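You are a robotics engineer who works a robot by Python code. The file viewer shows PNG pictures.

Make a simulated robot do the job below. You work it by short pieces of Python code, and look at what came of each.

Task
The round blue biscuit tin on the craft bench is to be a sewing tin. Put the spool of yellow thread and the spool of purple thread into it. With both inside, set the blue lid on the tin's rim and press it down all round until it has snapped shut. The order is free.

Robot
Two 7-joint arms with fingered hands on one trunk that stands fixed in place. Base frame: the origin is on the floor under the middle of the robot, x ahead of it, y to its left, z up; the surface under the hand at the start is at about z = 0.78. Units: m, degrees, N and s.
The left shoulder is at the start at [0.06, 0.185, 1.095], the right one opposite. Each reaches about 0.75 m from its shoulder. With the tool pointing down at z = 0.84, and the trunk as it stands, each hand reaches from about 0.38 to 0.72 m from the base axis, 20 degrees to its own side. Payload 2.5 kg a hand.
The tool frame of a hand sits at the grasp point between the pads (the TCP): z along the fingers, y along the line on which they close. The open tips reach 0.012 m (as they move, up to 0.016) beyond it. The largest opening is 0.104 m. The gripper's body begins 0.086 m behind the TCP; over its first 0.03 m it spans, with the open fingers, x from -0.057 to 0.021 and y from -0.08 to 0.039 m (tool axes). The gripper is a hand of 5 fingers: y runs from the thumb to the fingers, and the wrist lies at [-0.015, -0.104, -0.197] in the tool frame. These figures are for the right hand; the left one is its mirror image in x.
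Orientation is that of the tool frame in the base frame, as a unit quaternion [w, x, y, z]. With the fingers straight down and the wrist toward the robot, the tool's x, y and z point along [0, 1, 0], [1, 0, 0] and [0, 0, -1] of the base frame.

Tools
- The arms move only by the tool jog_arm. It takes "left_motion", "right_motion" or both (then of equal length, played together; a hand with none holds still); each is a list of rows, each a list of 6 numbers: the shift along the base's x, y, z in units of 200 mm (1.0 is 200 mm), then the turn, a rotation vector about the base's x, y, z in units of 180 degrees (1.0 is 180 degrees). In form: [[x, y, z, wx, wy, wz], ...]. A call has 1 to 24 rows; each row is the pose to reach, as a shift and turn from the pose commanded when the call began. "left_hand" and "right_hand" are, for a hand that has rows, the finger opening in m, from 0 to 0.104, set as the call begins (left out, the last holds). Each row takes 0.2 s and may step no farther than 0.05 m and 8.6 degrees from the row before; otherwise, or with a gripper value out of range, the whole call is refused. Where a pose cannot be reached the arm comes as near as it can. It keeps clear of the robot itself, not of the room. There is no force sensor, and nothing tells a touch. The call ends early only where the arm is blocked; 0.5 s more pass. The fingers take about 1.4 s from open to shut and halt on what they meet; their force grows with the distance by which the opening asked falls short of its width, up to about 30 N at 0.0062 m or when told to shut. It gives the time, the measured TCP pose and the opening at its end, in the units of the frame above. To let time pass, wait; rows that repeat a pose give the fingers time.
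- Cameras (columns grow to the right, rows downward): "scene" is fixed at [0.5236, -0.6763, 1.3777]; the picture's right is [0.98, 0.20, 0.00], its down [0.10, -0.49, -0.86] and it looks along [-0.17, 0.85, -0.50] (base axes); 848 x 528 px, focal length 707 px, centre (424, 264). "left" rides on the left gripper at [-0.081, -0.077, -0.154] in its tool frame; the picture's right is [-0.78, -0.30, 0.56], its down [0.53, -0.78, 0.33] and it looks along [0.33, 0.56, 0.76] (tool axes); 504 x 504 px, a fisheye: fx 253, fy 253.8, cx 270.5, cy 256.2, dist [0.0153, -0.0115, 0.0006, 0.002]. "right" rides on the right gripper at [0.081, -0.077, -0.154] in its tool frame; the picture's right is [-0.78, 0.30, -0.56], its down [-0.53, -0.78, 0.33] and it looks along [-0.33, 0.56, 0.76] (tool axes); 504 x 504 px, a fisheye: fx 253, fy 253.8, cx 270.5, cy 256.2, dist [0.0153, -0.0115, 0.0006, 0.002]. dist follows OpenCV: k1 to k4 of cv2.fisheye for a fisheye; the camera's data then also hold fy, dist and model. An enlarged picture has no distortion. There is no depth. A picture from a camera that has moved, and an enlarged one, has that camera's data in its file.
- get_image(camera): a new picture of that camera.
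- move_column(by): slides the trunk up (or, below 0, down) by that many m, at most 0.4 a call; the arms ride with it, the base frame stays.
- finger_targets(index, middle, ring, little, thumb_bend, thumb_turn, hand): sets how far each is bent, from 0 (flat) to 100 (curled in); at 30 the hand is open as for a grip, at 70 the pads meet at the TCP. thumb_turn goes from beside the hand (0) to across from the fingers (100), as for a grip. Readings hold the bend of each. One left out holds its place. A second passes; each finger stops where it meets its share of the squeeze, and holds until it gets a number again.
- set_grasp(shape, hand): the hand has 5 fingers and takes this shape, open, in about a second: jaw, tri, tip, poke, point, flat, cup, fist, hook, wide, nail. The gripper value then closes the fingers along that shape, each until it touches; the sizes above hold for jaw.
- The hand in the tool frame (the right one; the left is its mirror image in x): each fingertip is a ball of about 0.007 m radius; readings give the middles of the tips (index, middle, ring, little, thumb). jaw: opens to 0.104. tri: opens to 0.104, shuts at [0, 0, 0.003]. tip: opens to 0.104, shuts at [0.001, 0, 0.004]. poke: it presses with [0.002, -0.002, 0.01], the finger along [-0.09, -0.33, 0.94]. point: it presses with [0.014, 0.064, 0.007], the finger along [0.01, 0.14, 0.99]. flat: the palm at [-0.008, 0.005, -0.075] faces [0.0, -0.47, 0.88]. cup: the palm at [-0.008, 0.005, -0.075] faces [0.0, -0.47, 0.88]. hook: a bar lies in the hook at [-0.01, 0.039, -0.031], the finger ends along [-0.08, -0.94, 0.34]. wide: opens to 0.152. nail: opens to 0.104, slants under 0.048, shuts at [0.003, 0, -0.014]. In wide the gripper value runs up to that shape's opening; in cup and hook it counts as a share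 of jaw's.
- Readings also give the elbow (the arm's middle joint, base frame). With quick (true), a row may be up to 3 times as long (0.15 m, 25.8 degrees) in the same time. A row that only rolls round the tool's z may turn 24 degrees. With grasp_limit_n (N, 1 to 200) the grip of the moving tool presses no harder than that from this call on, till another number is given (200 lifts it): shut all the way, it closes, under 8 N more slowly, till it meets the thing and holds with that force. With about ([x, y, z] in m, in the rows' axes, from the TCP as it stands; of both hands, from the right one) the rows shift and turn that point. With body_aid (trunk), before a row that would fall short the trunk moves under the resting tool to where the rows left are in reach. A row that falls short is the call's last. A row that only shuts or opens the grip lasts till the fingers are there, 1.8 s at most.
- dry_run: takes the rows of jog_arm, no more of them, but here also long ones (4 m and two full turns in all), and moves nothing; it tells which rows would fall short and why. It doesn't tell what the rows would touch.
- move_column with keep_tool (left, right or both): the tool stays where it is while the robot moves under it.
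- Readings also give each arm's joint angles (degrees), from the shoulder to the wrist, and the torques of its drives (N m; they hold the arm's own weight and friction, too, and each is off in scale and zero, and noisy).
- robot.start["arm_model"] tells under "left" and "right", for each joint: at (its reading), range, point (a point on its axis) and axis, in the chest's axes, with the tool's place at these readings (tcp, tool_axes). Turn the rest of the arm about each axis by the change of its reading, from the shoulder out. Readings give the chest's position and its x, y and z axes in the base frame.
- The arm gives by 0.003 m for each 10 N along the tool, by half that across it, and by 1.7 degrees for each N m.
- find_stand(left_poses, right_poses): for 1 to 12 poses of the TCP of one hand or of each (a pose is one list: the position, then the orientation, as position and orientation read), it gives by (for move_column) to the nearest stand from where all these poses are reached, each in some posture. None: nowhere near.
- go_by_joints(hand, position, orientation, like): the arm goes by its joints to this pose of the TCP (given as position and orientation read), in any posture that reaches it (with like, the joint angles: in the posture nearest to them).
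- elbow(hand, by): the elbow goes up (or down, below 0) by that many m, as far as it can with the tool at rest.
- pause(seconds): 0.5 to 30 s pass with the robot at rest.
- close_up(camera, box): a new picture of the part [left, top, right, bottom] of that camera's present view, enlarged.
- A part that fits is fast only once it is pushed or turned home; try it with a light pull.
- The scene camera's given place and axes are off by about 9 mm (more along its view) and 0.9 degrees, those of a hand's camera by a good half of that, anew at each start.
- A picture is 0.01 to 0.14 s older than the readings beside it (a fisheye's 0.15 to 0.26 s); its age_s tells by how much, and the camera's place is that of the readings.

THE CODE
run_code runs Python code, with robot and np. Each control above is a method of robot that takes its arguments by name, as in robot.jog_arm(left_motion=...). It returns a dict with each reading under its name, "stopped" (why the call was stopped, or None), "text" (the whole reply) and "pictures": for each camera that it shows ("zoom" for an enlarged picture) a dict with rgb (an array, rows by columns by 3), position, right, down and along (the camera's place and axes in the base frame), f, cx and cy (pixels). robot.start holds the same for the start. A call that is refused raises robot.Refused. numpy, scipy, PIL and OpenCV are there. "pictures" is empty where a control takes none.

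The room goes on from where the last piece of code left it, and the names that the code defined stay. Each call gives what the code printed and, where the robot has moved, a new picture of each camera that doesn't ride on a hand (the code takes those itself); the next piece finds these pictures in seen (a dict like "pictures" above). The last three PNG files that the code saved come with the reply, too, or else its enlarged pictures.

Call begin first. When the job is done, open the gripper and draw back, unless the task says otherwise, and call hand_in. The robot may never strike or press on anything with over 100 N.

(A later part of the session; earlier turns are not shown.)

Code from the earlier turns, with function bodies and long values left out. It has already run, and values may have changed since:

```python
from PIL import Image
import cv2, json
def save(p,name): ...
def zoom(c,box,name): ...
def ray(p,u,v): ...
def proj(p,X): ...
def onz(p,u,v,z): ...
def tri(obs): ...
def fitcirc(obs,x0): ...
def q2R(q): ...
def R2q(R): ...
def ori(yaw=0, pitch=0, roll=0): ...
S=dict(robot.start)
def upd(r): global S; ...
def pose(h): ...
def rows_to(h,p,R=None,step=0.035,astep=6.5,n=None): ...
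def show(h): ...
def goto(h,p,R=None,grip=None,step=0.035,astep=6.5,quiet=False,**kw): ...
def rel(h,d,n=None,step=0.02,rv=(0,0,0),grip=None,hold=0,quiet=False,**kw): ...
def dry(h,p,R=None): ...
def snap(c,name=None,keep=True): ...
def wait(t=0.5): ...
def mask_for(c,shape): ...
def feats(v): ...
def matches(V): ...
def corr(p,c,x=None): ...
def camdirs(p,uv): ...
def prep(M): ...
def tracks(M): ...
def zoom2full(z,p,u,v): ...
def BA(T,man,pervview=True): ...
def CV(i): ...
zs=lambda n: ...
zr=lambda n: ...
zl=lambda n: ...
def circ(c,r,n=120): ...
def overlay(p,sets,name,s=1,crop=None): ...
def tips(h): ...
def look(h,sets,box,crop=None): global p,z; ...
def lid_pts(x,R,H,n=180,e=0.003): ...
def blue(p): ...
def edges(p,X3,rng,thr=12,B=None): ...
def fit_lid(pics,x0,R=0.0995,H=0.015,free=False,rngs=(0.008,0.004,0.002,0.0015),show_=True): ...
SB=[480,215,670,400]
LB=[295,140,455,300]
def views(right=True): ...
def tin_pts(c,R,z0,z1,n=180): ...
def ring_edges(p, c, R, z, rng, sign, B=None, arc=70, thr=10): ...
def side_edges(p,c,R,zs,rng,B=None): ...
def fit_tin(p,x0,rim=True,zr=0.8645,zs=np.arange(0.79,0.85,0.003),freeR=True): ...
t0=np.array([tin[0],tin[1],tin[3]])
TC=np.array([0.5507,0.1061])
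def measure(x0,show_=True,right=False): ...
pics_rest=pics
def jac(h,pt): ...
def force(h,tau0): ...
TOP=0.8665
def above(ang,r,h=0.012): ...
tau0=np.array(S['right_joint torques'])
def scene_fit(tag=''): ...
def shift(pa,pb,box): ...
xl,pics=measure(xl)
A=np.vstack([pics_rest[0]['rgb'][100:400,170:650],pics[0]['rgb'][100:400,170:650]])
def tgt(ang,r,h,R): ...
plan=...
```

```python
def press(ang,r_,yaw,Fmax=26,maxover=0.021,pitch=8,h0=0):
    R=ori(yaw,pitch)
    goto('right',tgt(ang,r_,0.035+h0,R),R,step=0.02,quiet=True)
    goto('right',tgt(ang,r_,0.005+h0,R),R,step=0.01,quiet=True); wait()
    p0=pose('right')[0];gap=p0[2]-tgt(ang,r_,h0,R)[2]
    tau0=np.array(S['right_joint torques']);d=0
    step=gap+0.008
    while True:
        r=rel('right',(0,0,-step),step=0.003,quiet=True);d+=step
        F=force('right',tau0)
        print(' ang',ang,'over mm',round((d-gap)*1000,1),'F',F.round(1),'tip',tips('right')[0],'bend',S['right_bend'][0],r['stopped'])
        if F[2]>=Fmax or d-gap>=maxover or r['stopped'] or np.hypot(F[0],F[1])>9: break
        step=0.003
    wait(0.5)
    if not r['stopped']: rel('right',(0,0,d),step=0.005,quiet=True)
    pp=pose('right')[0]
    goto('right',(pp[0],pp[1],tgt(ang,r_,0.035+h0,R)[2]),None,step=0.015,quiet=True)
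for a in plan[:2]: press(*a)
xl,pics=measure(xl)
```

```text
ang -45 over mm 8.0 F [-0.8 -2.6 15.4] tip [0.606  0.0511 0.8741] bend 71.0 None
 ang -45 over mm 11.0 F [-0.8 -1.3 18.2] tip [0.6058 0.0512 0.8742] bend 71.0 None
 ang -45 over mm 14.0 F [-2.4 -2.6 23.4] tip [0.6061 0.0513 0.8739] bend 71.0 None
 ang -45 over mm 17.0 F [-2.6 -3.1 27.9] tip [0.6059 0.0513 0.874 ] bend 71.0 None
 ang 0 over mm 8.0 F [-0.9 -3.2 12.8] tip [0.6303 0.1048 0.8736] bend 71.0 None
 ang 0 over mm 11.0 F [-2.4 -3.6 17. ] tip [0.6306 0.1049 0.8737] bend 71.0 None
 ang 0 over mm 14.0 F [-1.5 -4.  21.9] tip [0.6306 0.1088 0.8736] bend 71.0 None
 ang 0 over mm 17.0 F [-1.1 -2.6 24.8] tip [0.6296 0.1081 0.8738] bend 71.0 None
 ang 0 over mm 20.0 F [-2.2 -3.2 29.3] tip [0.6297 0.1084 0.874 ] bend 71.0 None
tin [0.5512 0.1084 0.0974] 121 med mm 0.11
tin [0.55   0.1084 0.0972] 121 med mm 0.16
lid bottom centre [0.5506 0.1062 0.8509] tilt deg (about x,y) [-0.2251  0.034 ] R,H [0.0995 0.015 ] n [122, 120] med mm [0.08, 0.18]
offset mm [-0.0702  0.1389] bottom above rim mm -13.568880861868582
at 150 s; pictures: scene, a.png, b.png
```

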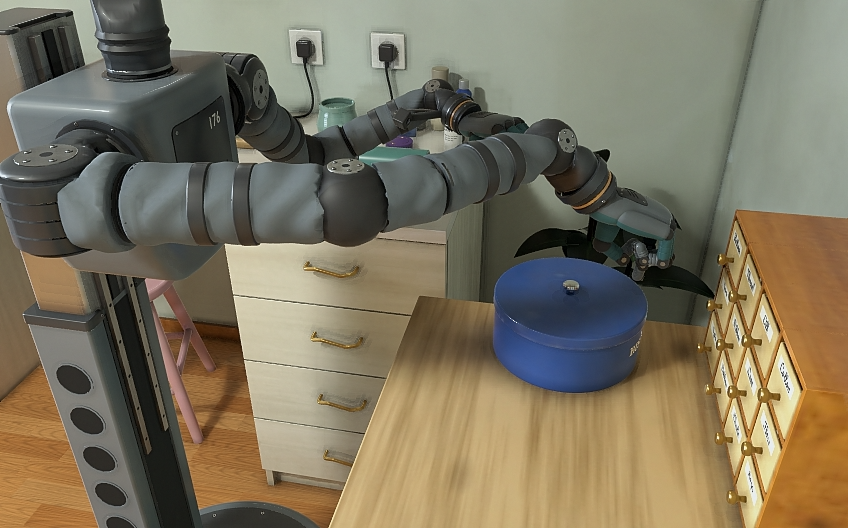

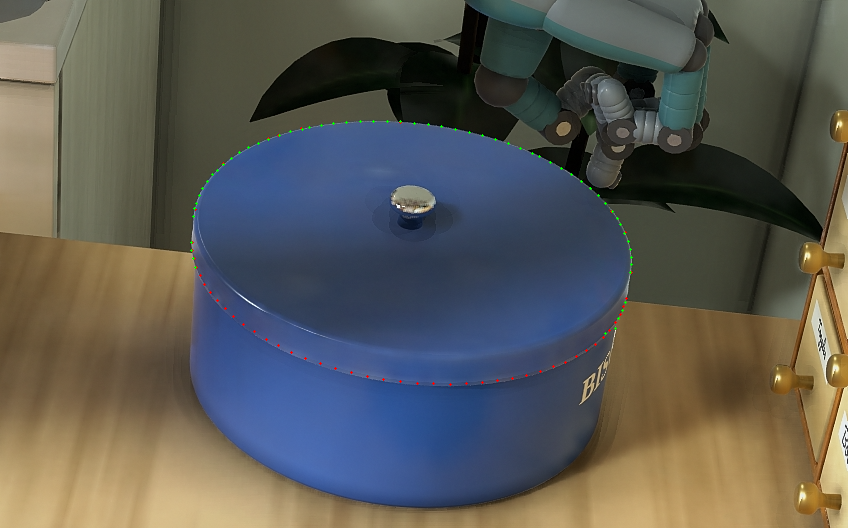

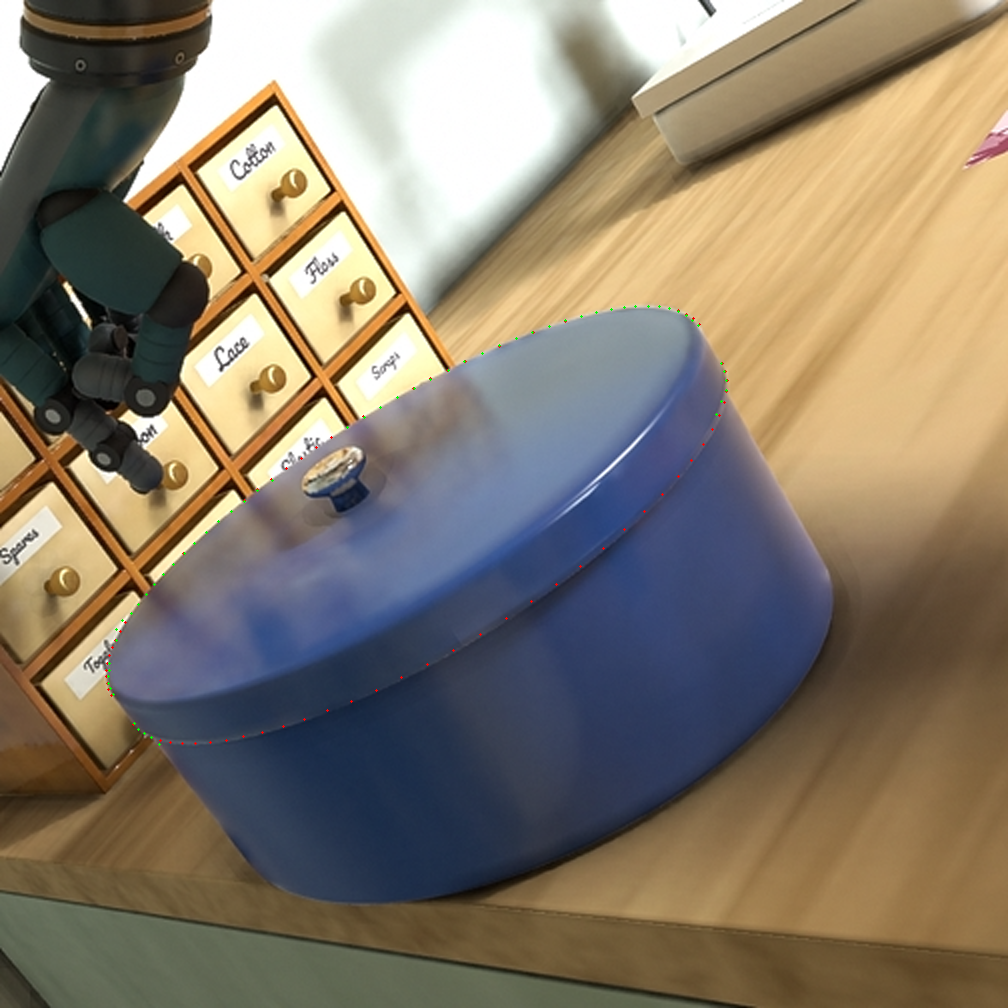

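```python
for a in plan[2:5]: press(*a)
xl,pics=measure(xl)
```

```text
ang 45 over mm 8.0 F [ 0.6 -1.8 15.8] tip [0.603  0.158  0.8744] bend 71.0 None
 ang 45 over mm 11.0 F [-0.5 -1.8 20.6] tip [0.6026 0.1587 0.8742] bend 71.0 None
 ang 45 over mm 14.0 F [-2.2 -3.8 25.7] tip [0.6028 0.1587 0.8745] bend 71.0 None
 ang 45 over mm 17.0 F [-3.  -3.9 29.9] tip [0.6023 0.1597 0.8754] bend 71.0 None
 ang 90 over mm 8.0 F [ 0.4  1.  14.5] tip [0.5499 0.173  0.874 ] bend 71.0 None
 ang 90 over mm 11.0 F [-1.9 -1.8 20.4] tip [0.5498 0.1725 0.8747] bend 71.0 None
 ang 90 over mm 14.0 F [-2.4 -0.7 25.5] tip [0.5516 0.1716 0.8747] bend 71.0 None
 ang 90 over mm 17.0 F [-4.1 -2.1 28.8] tip [0.5518 0.172  0.8756] bend 71.0 None
 ang 135 over mm 8.0 F [-0.9 -4.2 14.8] tip [0.5006 0.1602 0.8743] bend 71.0 None
 ang 135 over mm 11.0 F [-1.3 -4.2 19.2] tip [0.5001 0.1631 0.8753] bend 72.0 None
 ang 135 over mm 14.0 F [-0.5 -2.2 23.2] tip [0.4998 0.1631 0.8751] bend 71.0 None
 ang 135 over mm 17.0 F [-1.7 -4.9 25.7] tip [0.4997 0.163  0.874 ] bend 71.0 None
 ang 135 over mm 20.0 F [-2.3 -3.5 30.9] tip [0.4999 0.1615 0.8745] bend 71.0 None
tin [0.5513 0.1085 0.0974] 121 med mm 0.11
tin [0.5501 0.1085 0.0971] 121 med mm 0.16
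lid bottom centre [0.5506 0.1063 0.8509] tilt deg (about x,y) [-0.199   0.0166] R,H [0.0995 0.015 ] n [122, 117] med mm [0.08, 0.23]
offset mm [-0.1077  0.1971] bottom above rim mm -13.634571800814177
at 178 s; pictures: scene, a.png, b.png
```

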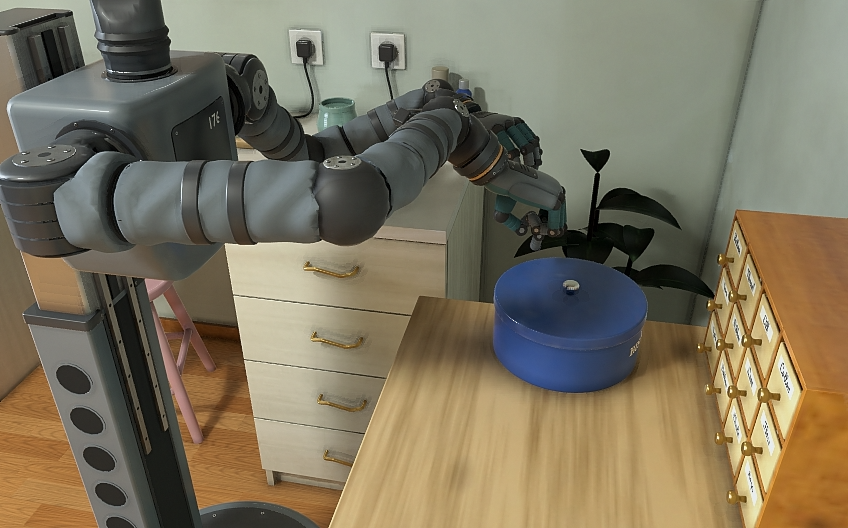

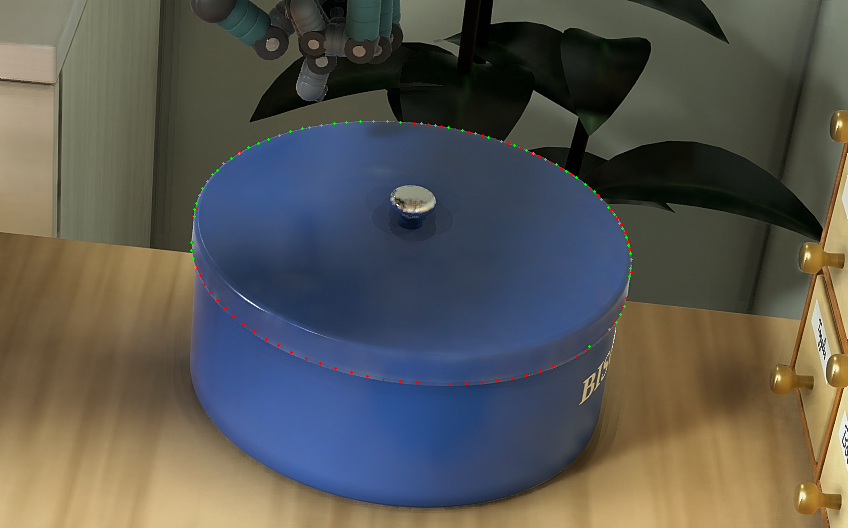

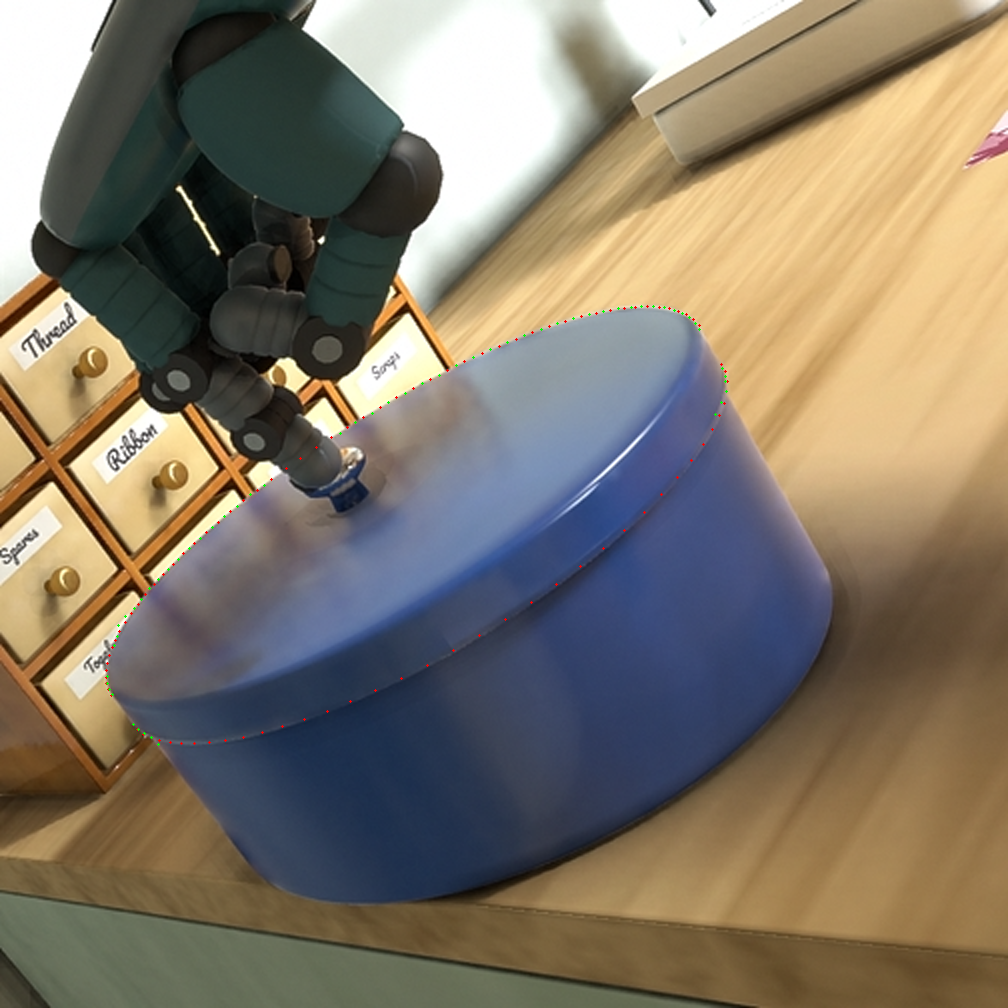

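```python
for a in plan[5:]: press(*a)
xl,pics=measure(xl)
```

```text
ang 180 over mm 8.0 F [-1.6 -2.7 14.7] tip [0.4718 0.1081 0.8753] bend 71.0 None
 ang 180 over mm 11.0 F [-1.3 -2.3 18.1] tip [0.4718 0.1081 0.8749] bend 71.0 None
 ang 180 over mm 14.0 F [-2.  -2.9 23.4] tip [0.4723 0.1084 0.8755] bend 72.0 None
 ang 180 over mm 17.0 F [-2.3 -2.3 27.6] tip [0.4734 0.1093 0.8755] bend 72.0 None
 ang -135 over mm 8.0 F [-0.  -2.7 14.9] tip [0.4959 0.0532 0.8729] bend 71.0 None
 ang -135 over mm 11.0 F [-2.1 -6.1 21.3] tip [0.4963 0.0533 0.8731] bend 71.0 None
 ang -135 over mm 14.0 F [-2.5 -4.8 23.6] tip [0.4958 0.0534 0.8728] bend 71.0 None
 ang -135 over mm 17.0 F [-2.4 -4.6 28. ] tip [0.4959 0.0534 0.8727] bend 71.0 None
 ang -90 over mm 8.0 F [-1.9 -2.1 13.1] tip [0.5511 0.0289 0.874 ] bend 71.0 None
 ang -90 over mm 11.0 F [-2.5 -2.9 17.7] tip [0.5513 0.0288 0.8739] bend 71.0 None
 ang -90 over mm 14.0 F [-3.  -3.3 23. ] tip [0.5517 0.0288 0.8743] bend 71.0 None
 ang -90 over mm 17.0 F [-3.1 -4.8 25.8] tip [0.5512 0.029  0.8741] bend 71.0 None
 ang -90 over mm 20.0 F [-3.3 -3.9 27.9] tip [0.5514 0.029  0.874 ] bend 71.0 None
tin [0.5515 0.1089 0.0974] 121 med mm 0.1
tin [0.5506 0.1085 0.0973] 121 med mm 0.15
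lid bottom centre [0.5506 0.1062 0.8509] tilt deg (about x,y) [-0.2313 -0.0332] R,H [0.0995 0.015 ] n [94, 111] med mm [0.08, 0.16]
offset mm [-0.1043  0.1116] bottom above rim mm -13.582704164290526
at 208 s; pictures: scene, a.png, b.png
```

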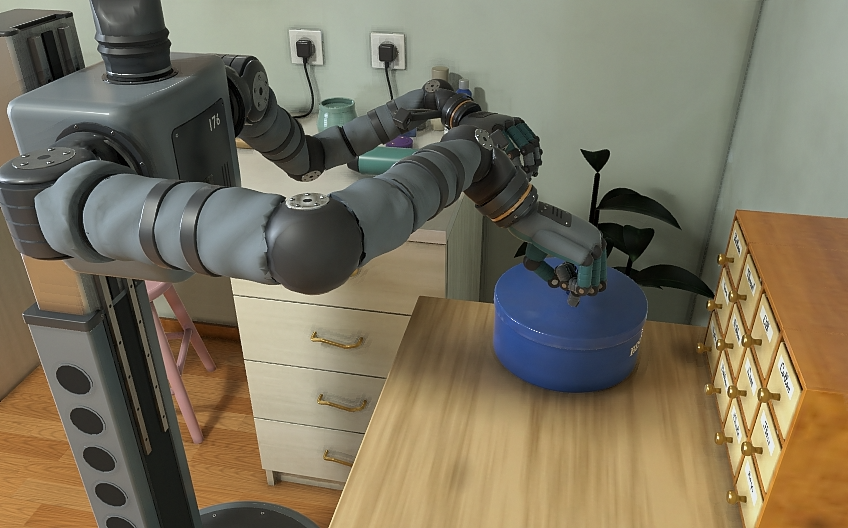

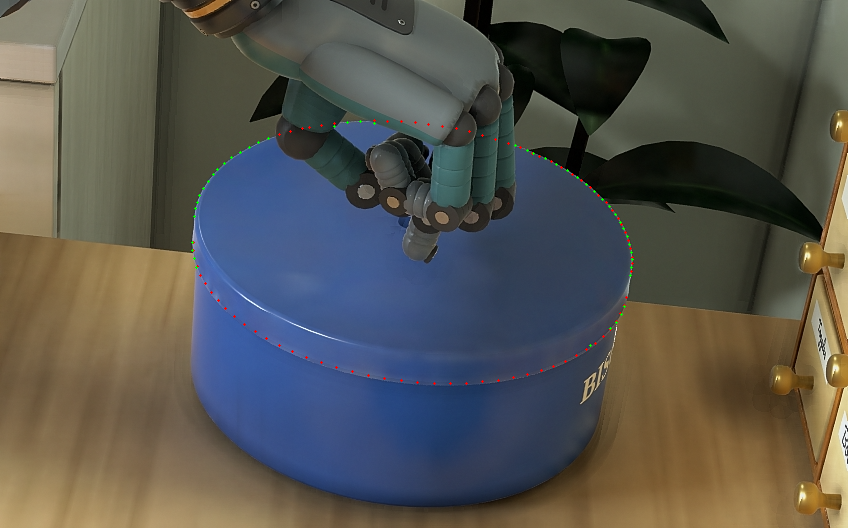

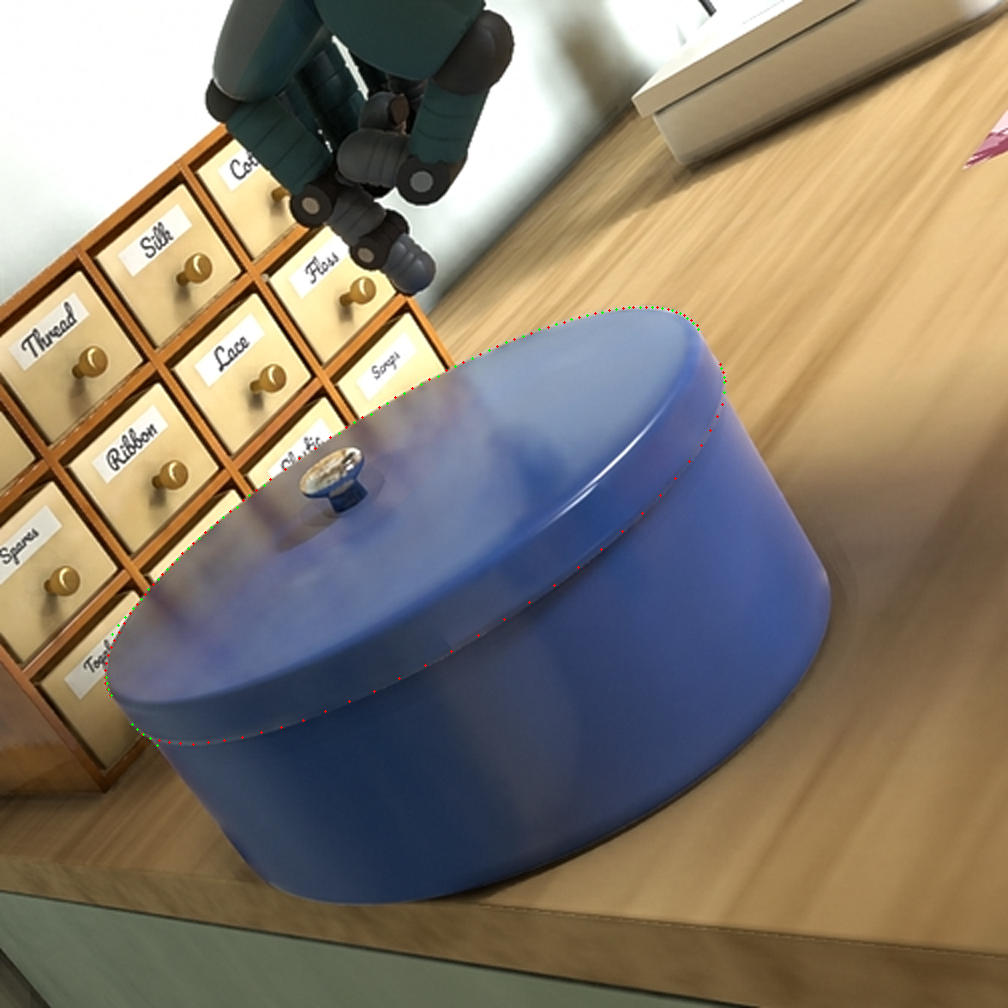

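```python
goto('right',(0.5506,0.1072,0.935),ori(0),step=0.02)
upd(robot.set_grasp(shape='tri',hand='right'))
rel('right',(0,0,0),n=1,grip=0.044)
K2=np.array([0.5513,0.1072,0.8835])
goto('right',(K2[0]-0.0005,K2[1]+0.0003,0.895),ori(0),step=0.012); wait(); show('right')
goto('right',(K2[0]-0.0005,K2[1]+0.0003,0.8805),ori(0),step=0.004); wait(); show('right')
look('right',[circ(K2,.01,20)],SB)
```

```text
right t 209.8 p [0.5506 0.1078 0.9354] yaw/pitch/roll [ 0.2  0.2 -0.3] gap 0.0 stopped None q [95.3, -5.6, -88.4, 61.6, -120.6, 79.4, -110.4] chestz 1.0933
right t 212.7 p [0.5506 0.1076 0.935 ] yaw/pitch/roll [ 0.2  0.2 -0.2] gap 0.0441 stopped None q [95.3, -5.5, -88.4, 61.8, -120.7, 79.3, -110.2] chestz 1.0933
right t 214.0 p [0.5511 0.1073 0.8964] yaw/pitch/roll [-0.3 -0.3  0.2] gap 0.0442 stopped None q [91.7, -5.6, -91.1, 61.7, -122.7, 76.2, -107.8] chestz 1.0903
right t 214.5 p [0.5511 0.107  0.8938] yaw/pitch/roll [-0.2 -0.6  0.2] gap 0.0442 stopped None q [91.3, -5.7, -91.3, 61.5, -122.8, 75.9, -107.8] chestz 1.0908
right t 215.5 p [0.5512 0.1065 0.8802] yaw/pitch/roll [-0.2  0.3 -0.3] gap 0.0442 stopped None q [90.2, -5.9, -92.7, 61.9, -124.2, 75.1, -106.5] chestz 1.0908
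right t 216.0 p [0.5511 0.1064 0.8803] yaw/pitch/roll [-0.3  0.2 -0.4] gap 0.0442 stopped None q [90.2, -5.9, -92.7, 61.9, -124.2, 75.1, -106.5] chestz 1.0894
at 216 s; pictures: scene, a.png, z.png
```

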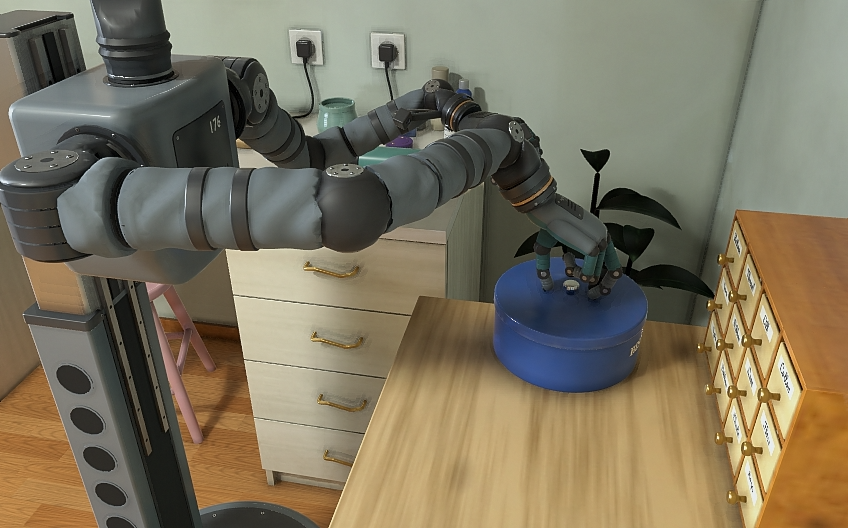

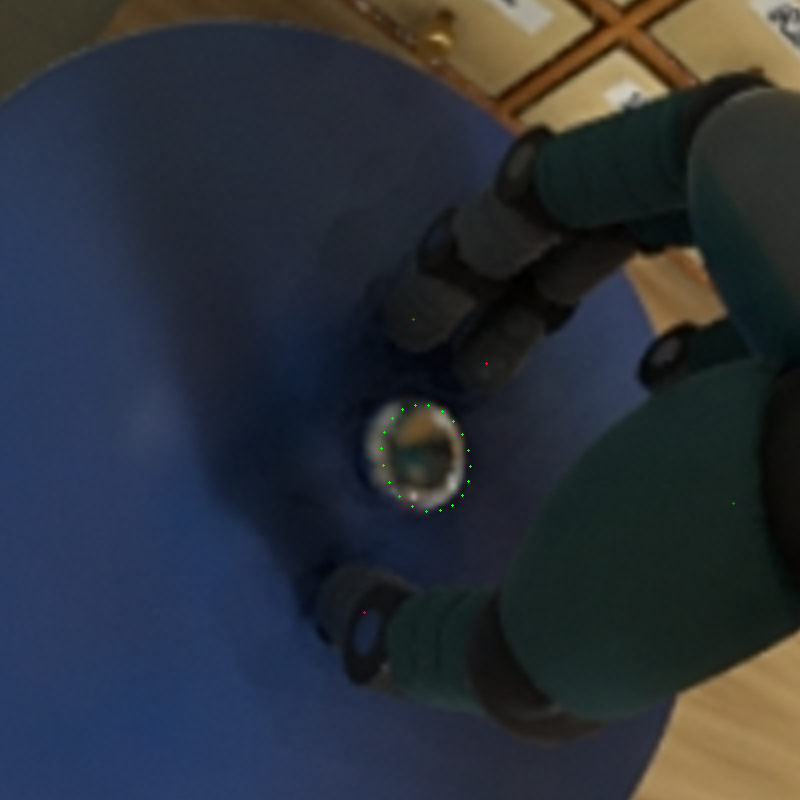

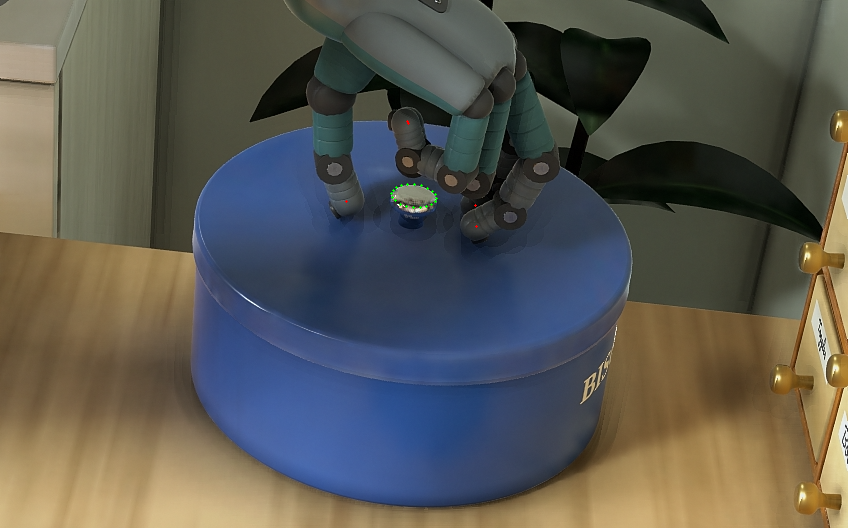

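```python
def sz(): return robot.close_up(camera='scene',box=SB)['pictures']['zoom']
def lz(): return robot.close_up(camera='left',box=LB)['pictures']['zoom']
rel('right',(0,0.0006,0),n=1,quiet=True)
rel('right',(0,0,0),n=1,grip=0.0,grasp_limit_n=14); wait(1.0); show('right'); print(S['right_bend'])
b0=sz();l0=lz();tau0=np.array(S['right_joint torques'])
rel('right',(0,0,0.008),n=8); wait(1.0); show('right'); print(force('right',tau0))
b1=sz();l1=lz()
print('tin foot shift px',shift(b0,b1,(330,480,560,520)),'lettering',shift(b0,b1,(570,350,612,410)),'lid edge',shift(b0,b1,(215,125,330,185)))
Image.fromarray(np.vstack([b0['rgb'][80:,150:700],b1['rgb'][80:,150:700]])).save('a.png')
Image.fromarray(np.hstack([l0['rgb'],l1['rgb']])).save('b.png')
```

```text
right t 218.6 p [0.5505 0.1071 0.8819] yaw/pitch/roll [-0.3  0.2 -0.3] gap 0.0149 stopped None q [90.2, -6.1, -92.7, 61.7, -124.2, 75.1, -106.5] chestz 1.0894
right t 219.6 p [0.5506 0.1069 0.8818] yaw/pitch/roll [-0.3  0.2 -0.2] gap 0.0135 stopped None q [90.2, -6.1, -92.7, 61.6, -124.2, 75.1, -106.5] chestz 1.0894
[66.0, 67.0, 100.0, 100.0, 64.0, 100.0]
right t 221.8 p [0.55   0.1075 0.8898] yaw/pitch/roll [-0.3  0.2 -0.4] gap 0.0133 stopped None q [91.1, -5.9, -92.2, 62.0, -123.6, 75.8, -106.9] chestz 1.0894
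right t 222.8 p [0.5502 0.1078 0.8897] yaw/pitch/roll [-0.2  0.2 -0.2] gap 0.0133 stopped None q [91.0, -6.0, -92.1, 61.7, -123.5, 75.7, -107.1] chestz 1.0894
[ 0.8702  1.7716 -0.1498]
tin foot shift px [ 0.0626 -0.0064] lettering [ 0.257  -0.0007] lid edge [  1.247 -12.105]
at 223 s; pictures: scene, a.png, b.png
```

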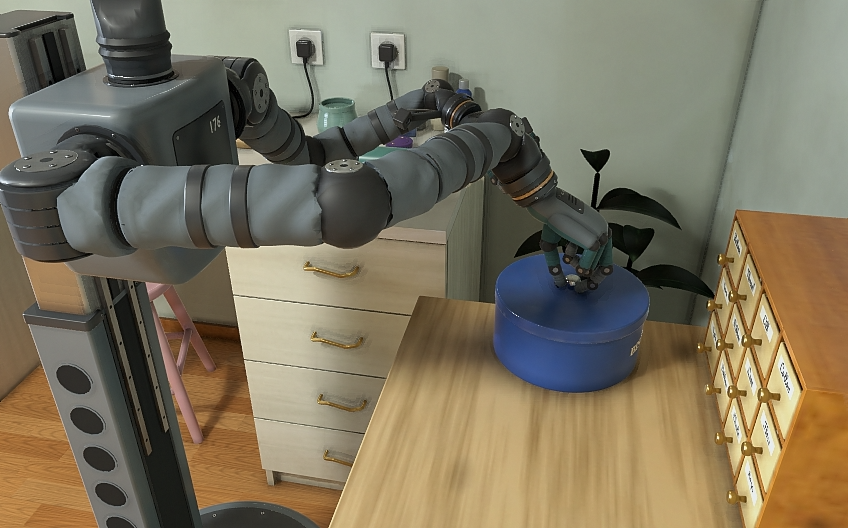

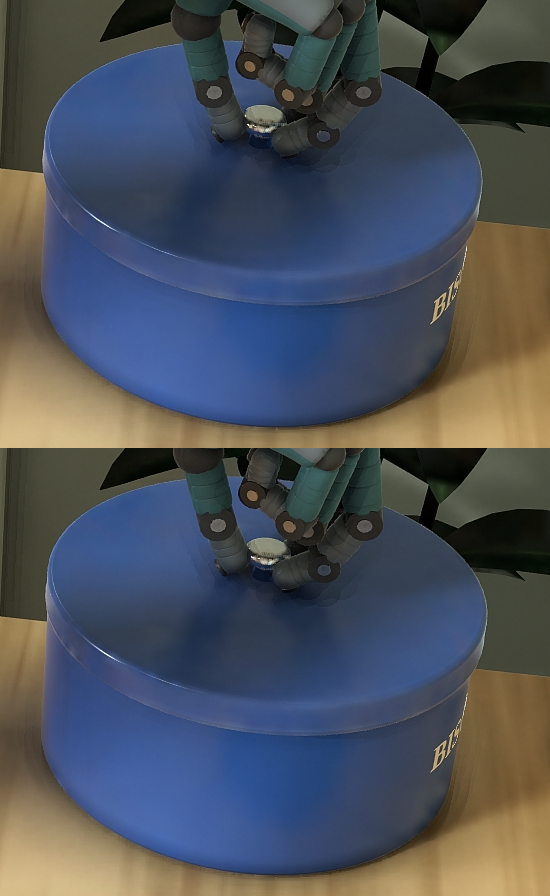

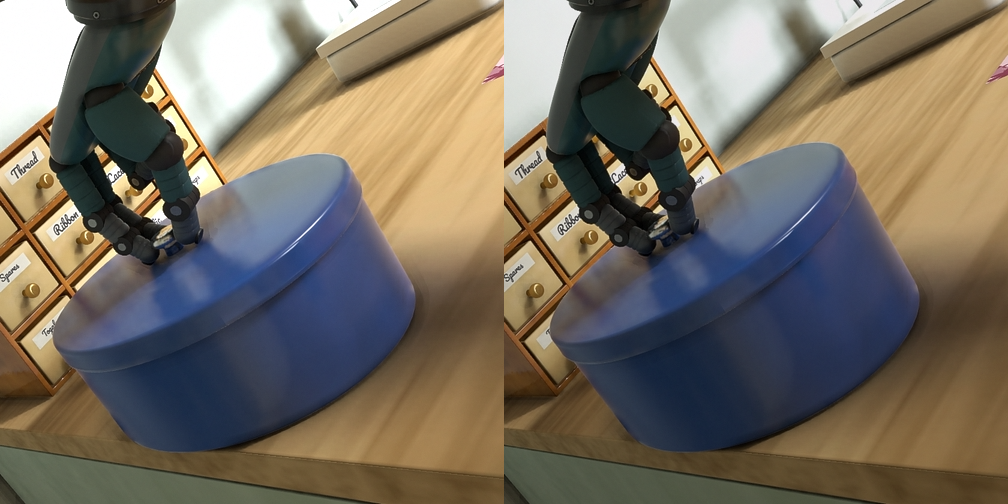

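```python
rel('right',(0,0,-0.0088),n=8); wait(0.5); show('right'); print(force('right',tau0))
xl,pics=measure(xl,show_=False)
rel('right',(0,-0.021,0),n=16); wait(1.0); show('right'); print(force('right',tau0))
b2=sz();save(b2,'a.png');save(lz(),'b.png')
```

```text
right t 224.4 p [0.5509 0.1075 0.8811] yaw/pitch/roll [-0.3  0.2 -0.2] gap 0.0133 stopped None q [90.3, -5.8, -92.8, 62.1, -124.1, 75.1, -106.3] chestz 1.0894
right t 224.9 p [0.5507 0.1077 0.8808] yaw/pitch/roll [-0.3  0.1 -0.1] gap 0.0133 stopped None q [90.2, -5.8, -92.8, 62.1, -124.1, 75.0, -106.2] chestz 1.0894
[1.694  2.3906 0.7298]
tin [0.5517 0.1089 0.0974] 121 med mm 0.13
tin [0.5506 0.1087 0.0972] 121 med mm 0.15
lid bottom centre [0.5508 0.1059 0.8514] tilt deg (about x,y) [-0.8874 -0.133 ] R,H [0.0995 0.015 ] n [101, 101] med mm [0.08, 0.12]
offset mm [ 0.0972 -0.1942] bottom above rim mm -13.126337398994048
right t 228.3 p [0.551  0.0868 0.8808] yaw/pitch/roll [-0.3  0.1 -0.1] gap 0.0132 stopped None q [90.3, -1.2, -91.9, 67.3, -124.6, 76.0, -106.2] chestz 1.0854
right t 229.3 p [0.551  0.0868 0.8809] yaw/pitch/roll [-0.3  0.1 -0.1] gap 0.0132 stopped None q [90.3, -1.2, -91.9, 67.3, -124.6, 76.0, -106.2] chestz 1.0854
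[ 2.2188  3.2129 -0.5753]
at 229 s; pictures: scene, a.png, b.png
```

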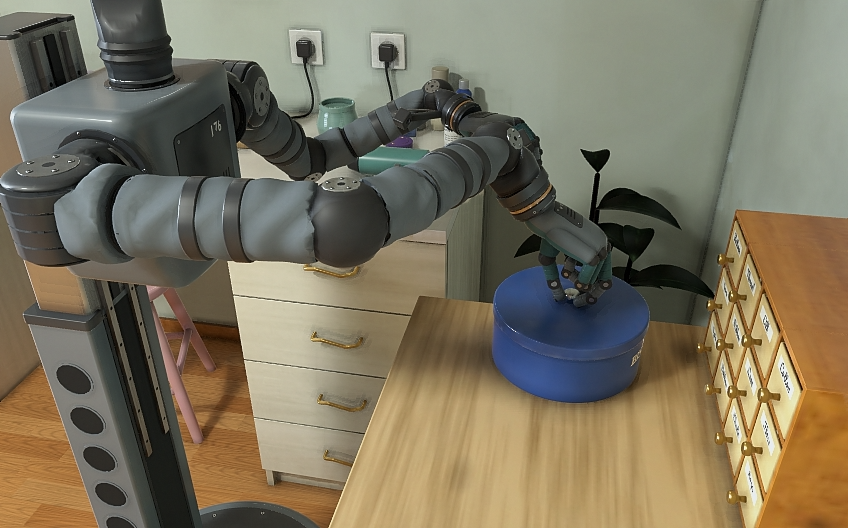

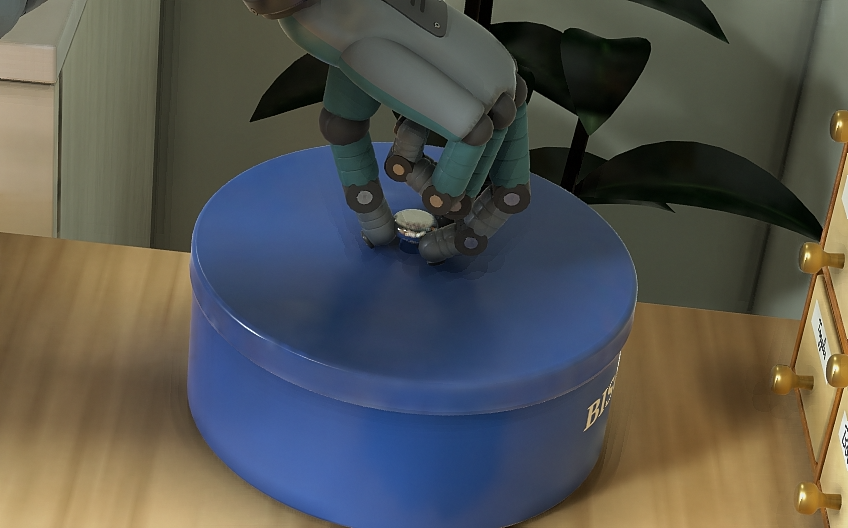

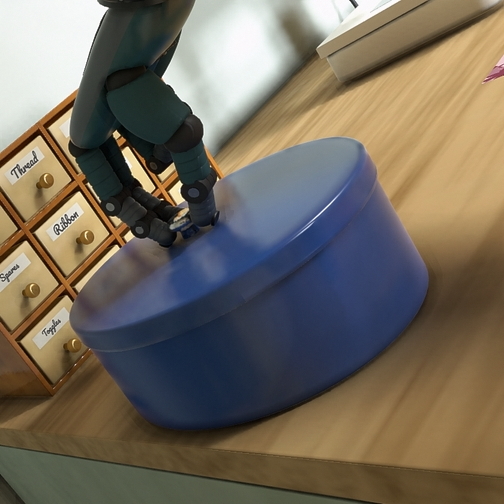

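```python
rel('right',(0,0.0012,-0.001),n=2); wait(0.5)
rel('right',(0,0,0),n=1,grip=0.042); wait(); show('right')
rel('right',(0,0,0.06),step=0.012); wait()
print(S['left_elbow'])
upd(robot.elbow(hand='left',by=0.04)); print(S['left_elbow']); show('left'); wait()
SB=[480,228,670,413]
pz=corr(sz(),'scene')
t0=np.array([0.5517,0.0885,0.0974])
t0=fit_tin(pz,t0,rim=False,zs=np.arange(0.79,0.84,0.002))
TC=t0[:2]-np.array([0.0002,0.0016]); print(TC)
xl,pics=measure(np.r_[TC,0.851,0,0])
```

```text
right t 230.0 p [0.5513 0.0872 0.8806] yaw/pitch/roll [-0.3  0.2 -0.2] gap 0.0132 stopped None q [90.2, -1.6, -91.9, 66.7, -124.6, 75.9, -106.4] chestz 1.0856
right t 232.2 p [0.5507 0.0889 0.881 ] yaw/pitch/roll [-0.2  0.2 -0.2] gap 0.0445 stopped None q [90.3, -1.7, -91.9, 66.5, -124.5, 75.9, -106.6] chestz 1.0856
right t 232.7 p [0.5518 0.088  0.8802] yaw/pitch/roll [-0.3  0.4 -0.2] gap 0.0397 stopped None q [90.3, -1.6, -92.0, 66.7, -124.7, 75.9, -106.3] chestz 1.0856
right t 234.2 p [0.5514 0.0871 0.9386] yaw/pitch/roll [-0.2  0.1 -0.2] gap 0.0432 stopped None q [96.7, -1.6, -88.1, 65.8, -119.4, 80.4, -110.4] chestz 1.0856
[0.0788, 0.3881, 0.9101]
[0.0538, 0.4175, 0.9496]
left t 235.5 p [0.4493 0.3413 0.9201] yaw/pitch/roll [-39.7  39.7   0.1] gap 0.0289 stopped None q [-9.2, 57.9, 26.7, 93.9, 121.1, -57.5, -62.0] chestz 1.0861
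tin [0.5521 0.0896 0.0975] 121 med mm 0.1
[0.5519 0.088 ]
tin [0.5521 0.0897 0.0975] 121 med mm 0.11
tin [0.5522 0.0888 0.0975] 121 med mm 0.11
lid bottom centre [0.5518 0.0882 0.8503] tilt deg (about x,y) [-0.2621 -0.1013] R,H [0.0995 0.015 ] n [126, 123] med mm [0.08, 0.15]
offset mm [-0.0444  0.1411] bottom above rim mm -14.181139239124896
at 236 s; pictures: scene, a.png, b.png
```

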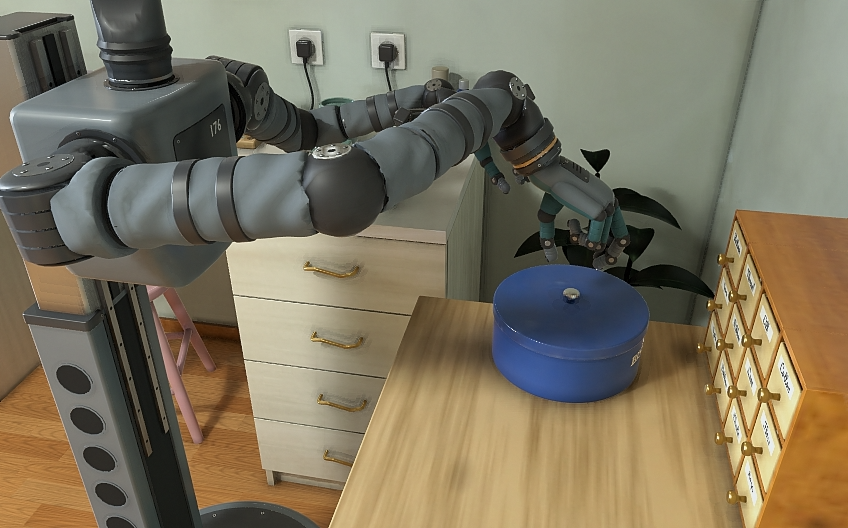

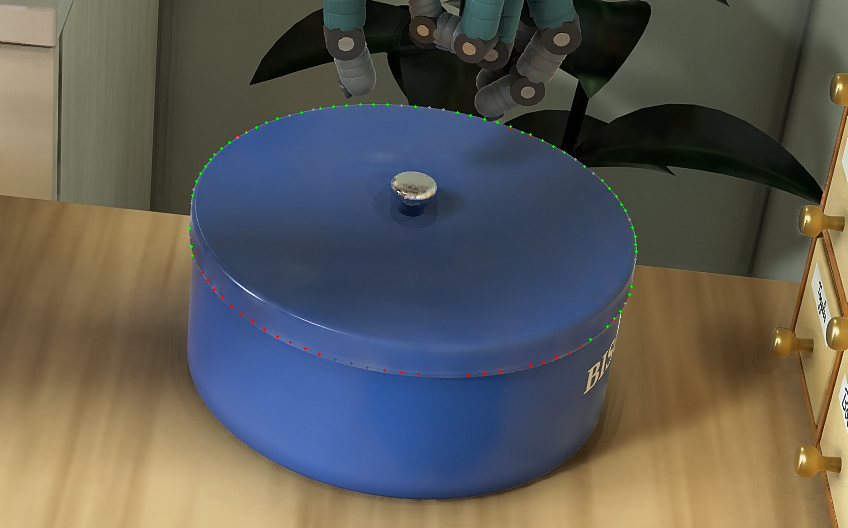

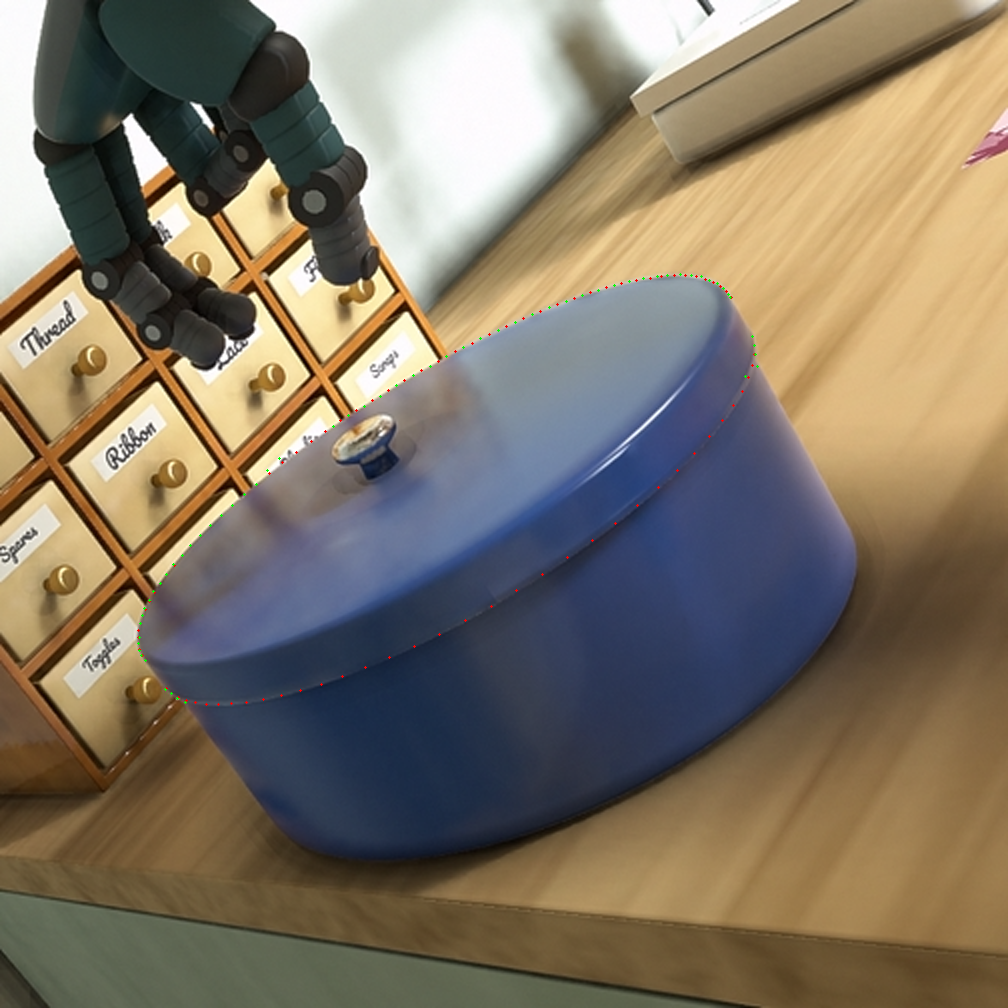

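```python
upd(robot.set_grasp(shape='poke',hand='right')); wait()
r0=sz()
press(-90,0.032,0,Fmax=41,maxover=0.028,pitch=10)
rel('right',(0,0,0.03),quiet=True); wait()
r1=sz()
print('lid edge',shift(r0,r1,(195,130,290,200)),'skirt',shift(r0,r1,(250,300,520,400)))
xl,pics=measure(xl)
```

```text
ang -90 over mm 8.0 F [-2.5 -2.4 17.3] tip [0.5524 0.0561 0.8755] bend 71.0 None
 ang -90 over mm 11.0 F [-4.1 -4.5 23.2] tip [0.5522 0.0562 0.8752] bend 71.0 None
 ang -90 over mm 14.0 F [-3.7 -3.8 27.4] tip [0.5528 0.0561 0.8756] bend 71.0 None
 ang -90 over mm 17.0 F [-1.9 -3.6 29.3] tip [0.5538 0.0573 0.875 ] bend 71.0 None
 ang -90 over mm 20.0 F [-3.6 -4.5 32.9] tip [0.5518 0.0565 0.8759] bend 71.0 None
 ang -90 over mm 23.0 F [-4.  -4.4 37.5] tip [0.5513 0.0566 0.8745] bend 71.0 None
right t 246.1 p [0.5576 0.0557 0.878 ] yaw/pitch/roll [-0.3 12.2  0.8] gap 0.0001 stopped stopped in row 1 (right hand): the arm was blocked; the commanded pose is now the measured one q [90.2, 8.4, -97.6, 84.7, -138.9, 74.1, -92.4] chestz 1.0844
 ang -90 over mm 26.0 F [-0.1 -0.3  5.2] tip [0.5647 0.057  0.8747] bend 66.0 stopped in row 1 (right hand): the arm was blocked; the commanded pose is now the measured one
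lid edge [0.1226 0.0284] skirt [0.4859 0.3268]
tin [0.5521 0.0898 0.0975] 120 med mm 0.09
tin [0.552  0.0891 0.0974] 121 med mm 0.1
lid bottom centre [0.5519 0.0881 0.8503] tilt deg (about x,y) [-0.2323 -0.0783] R,H [0.0995 0.015 ] n [120, 122] med mm [0.07, 0.15]
offset mm [-0.0057  0.0897] bottom above rim mm -14.211538220942344
at 250 s; pictures: scene, a.png, b.png
```

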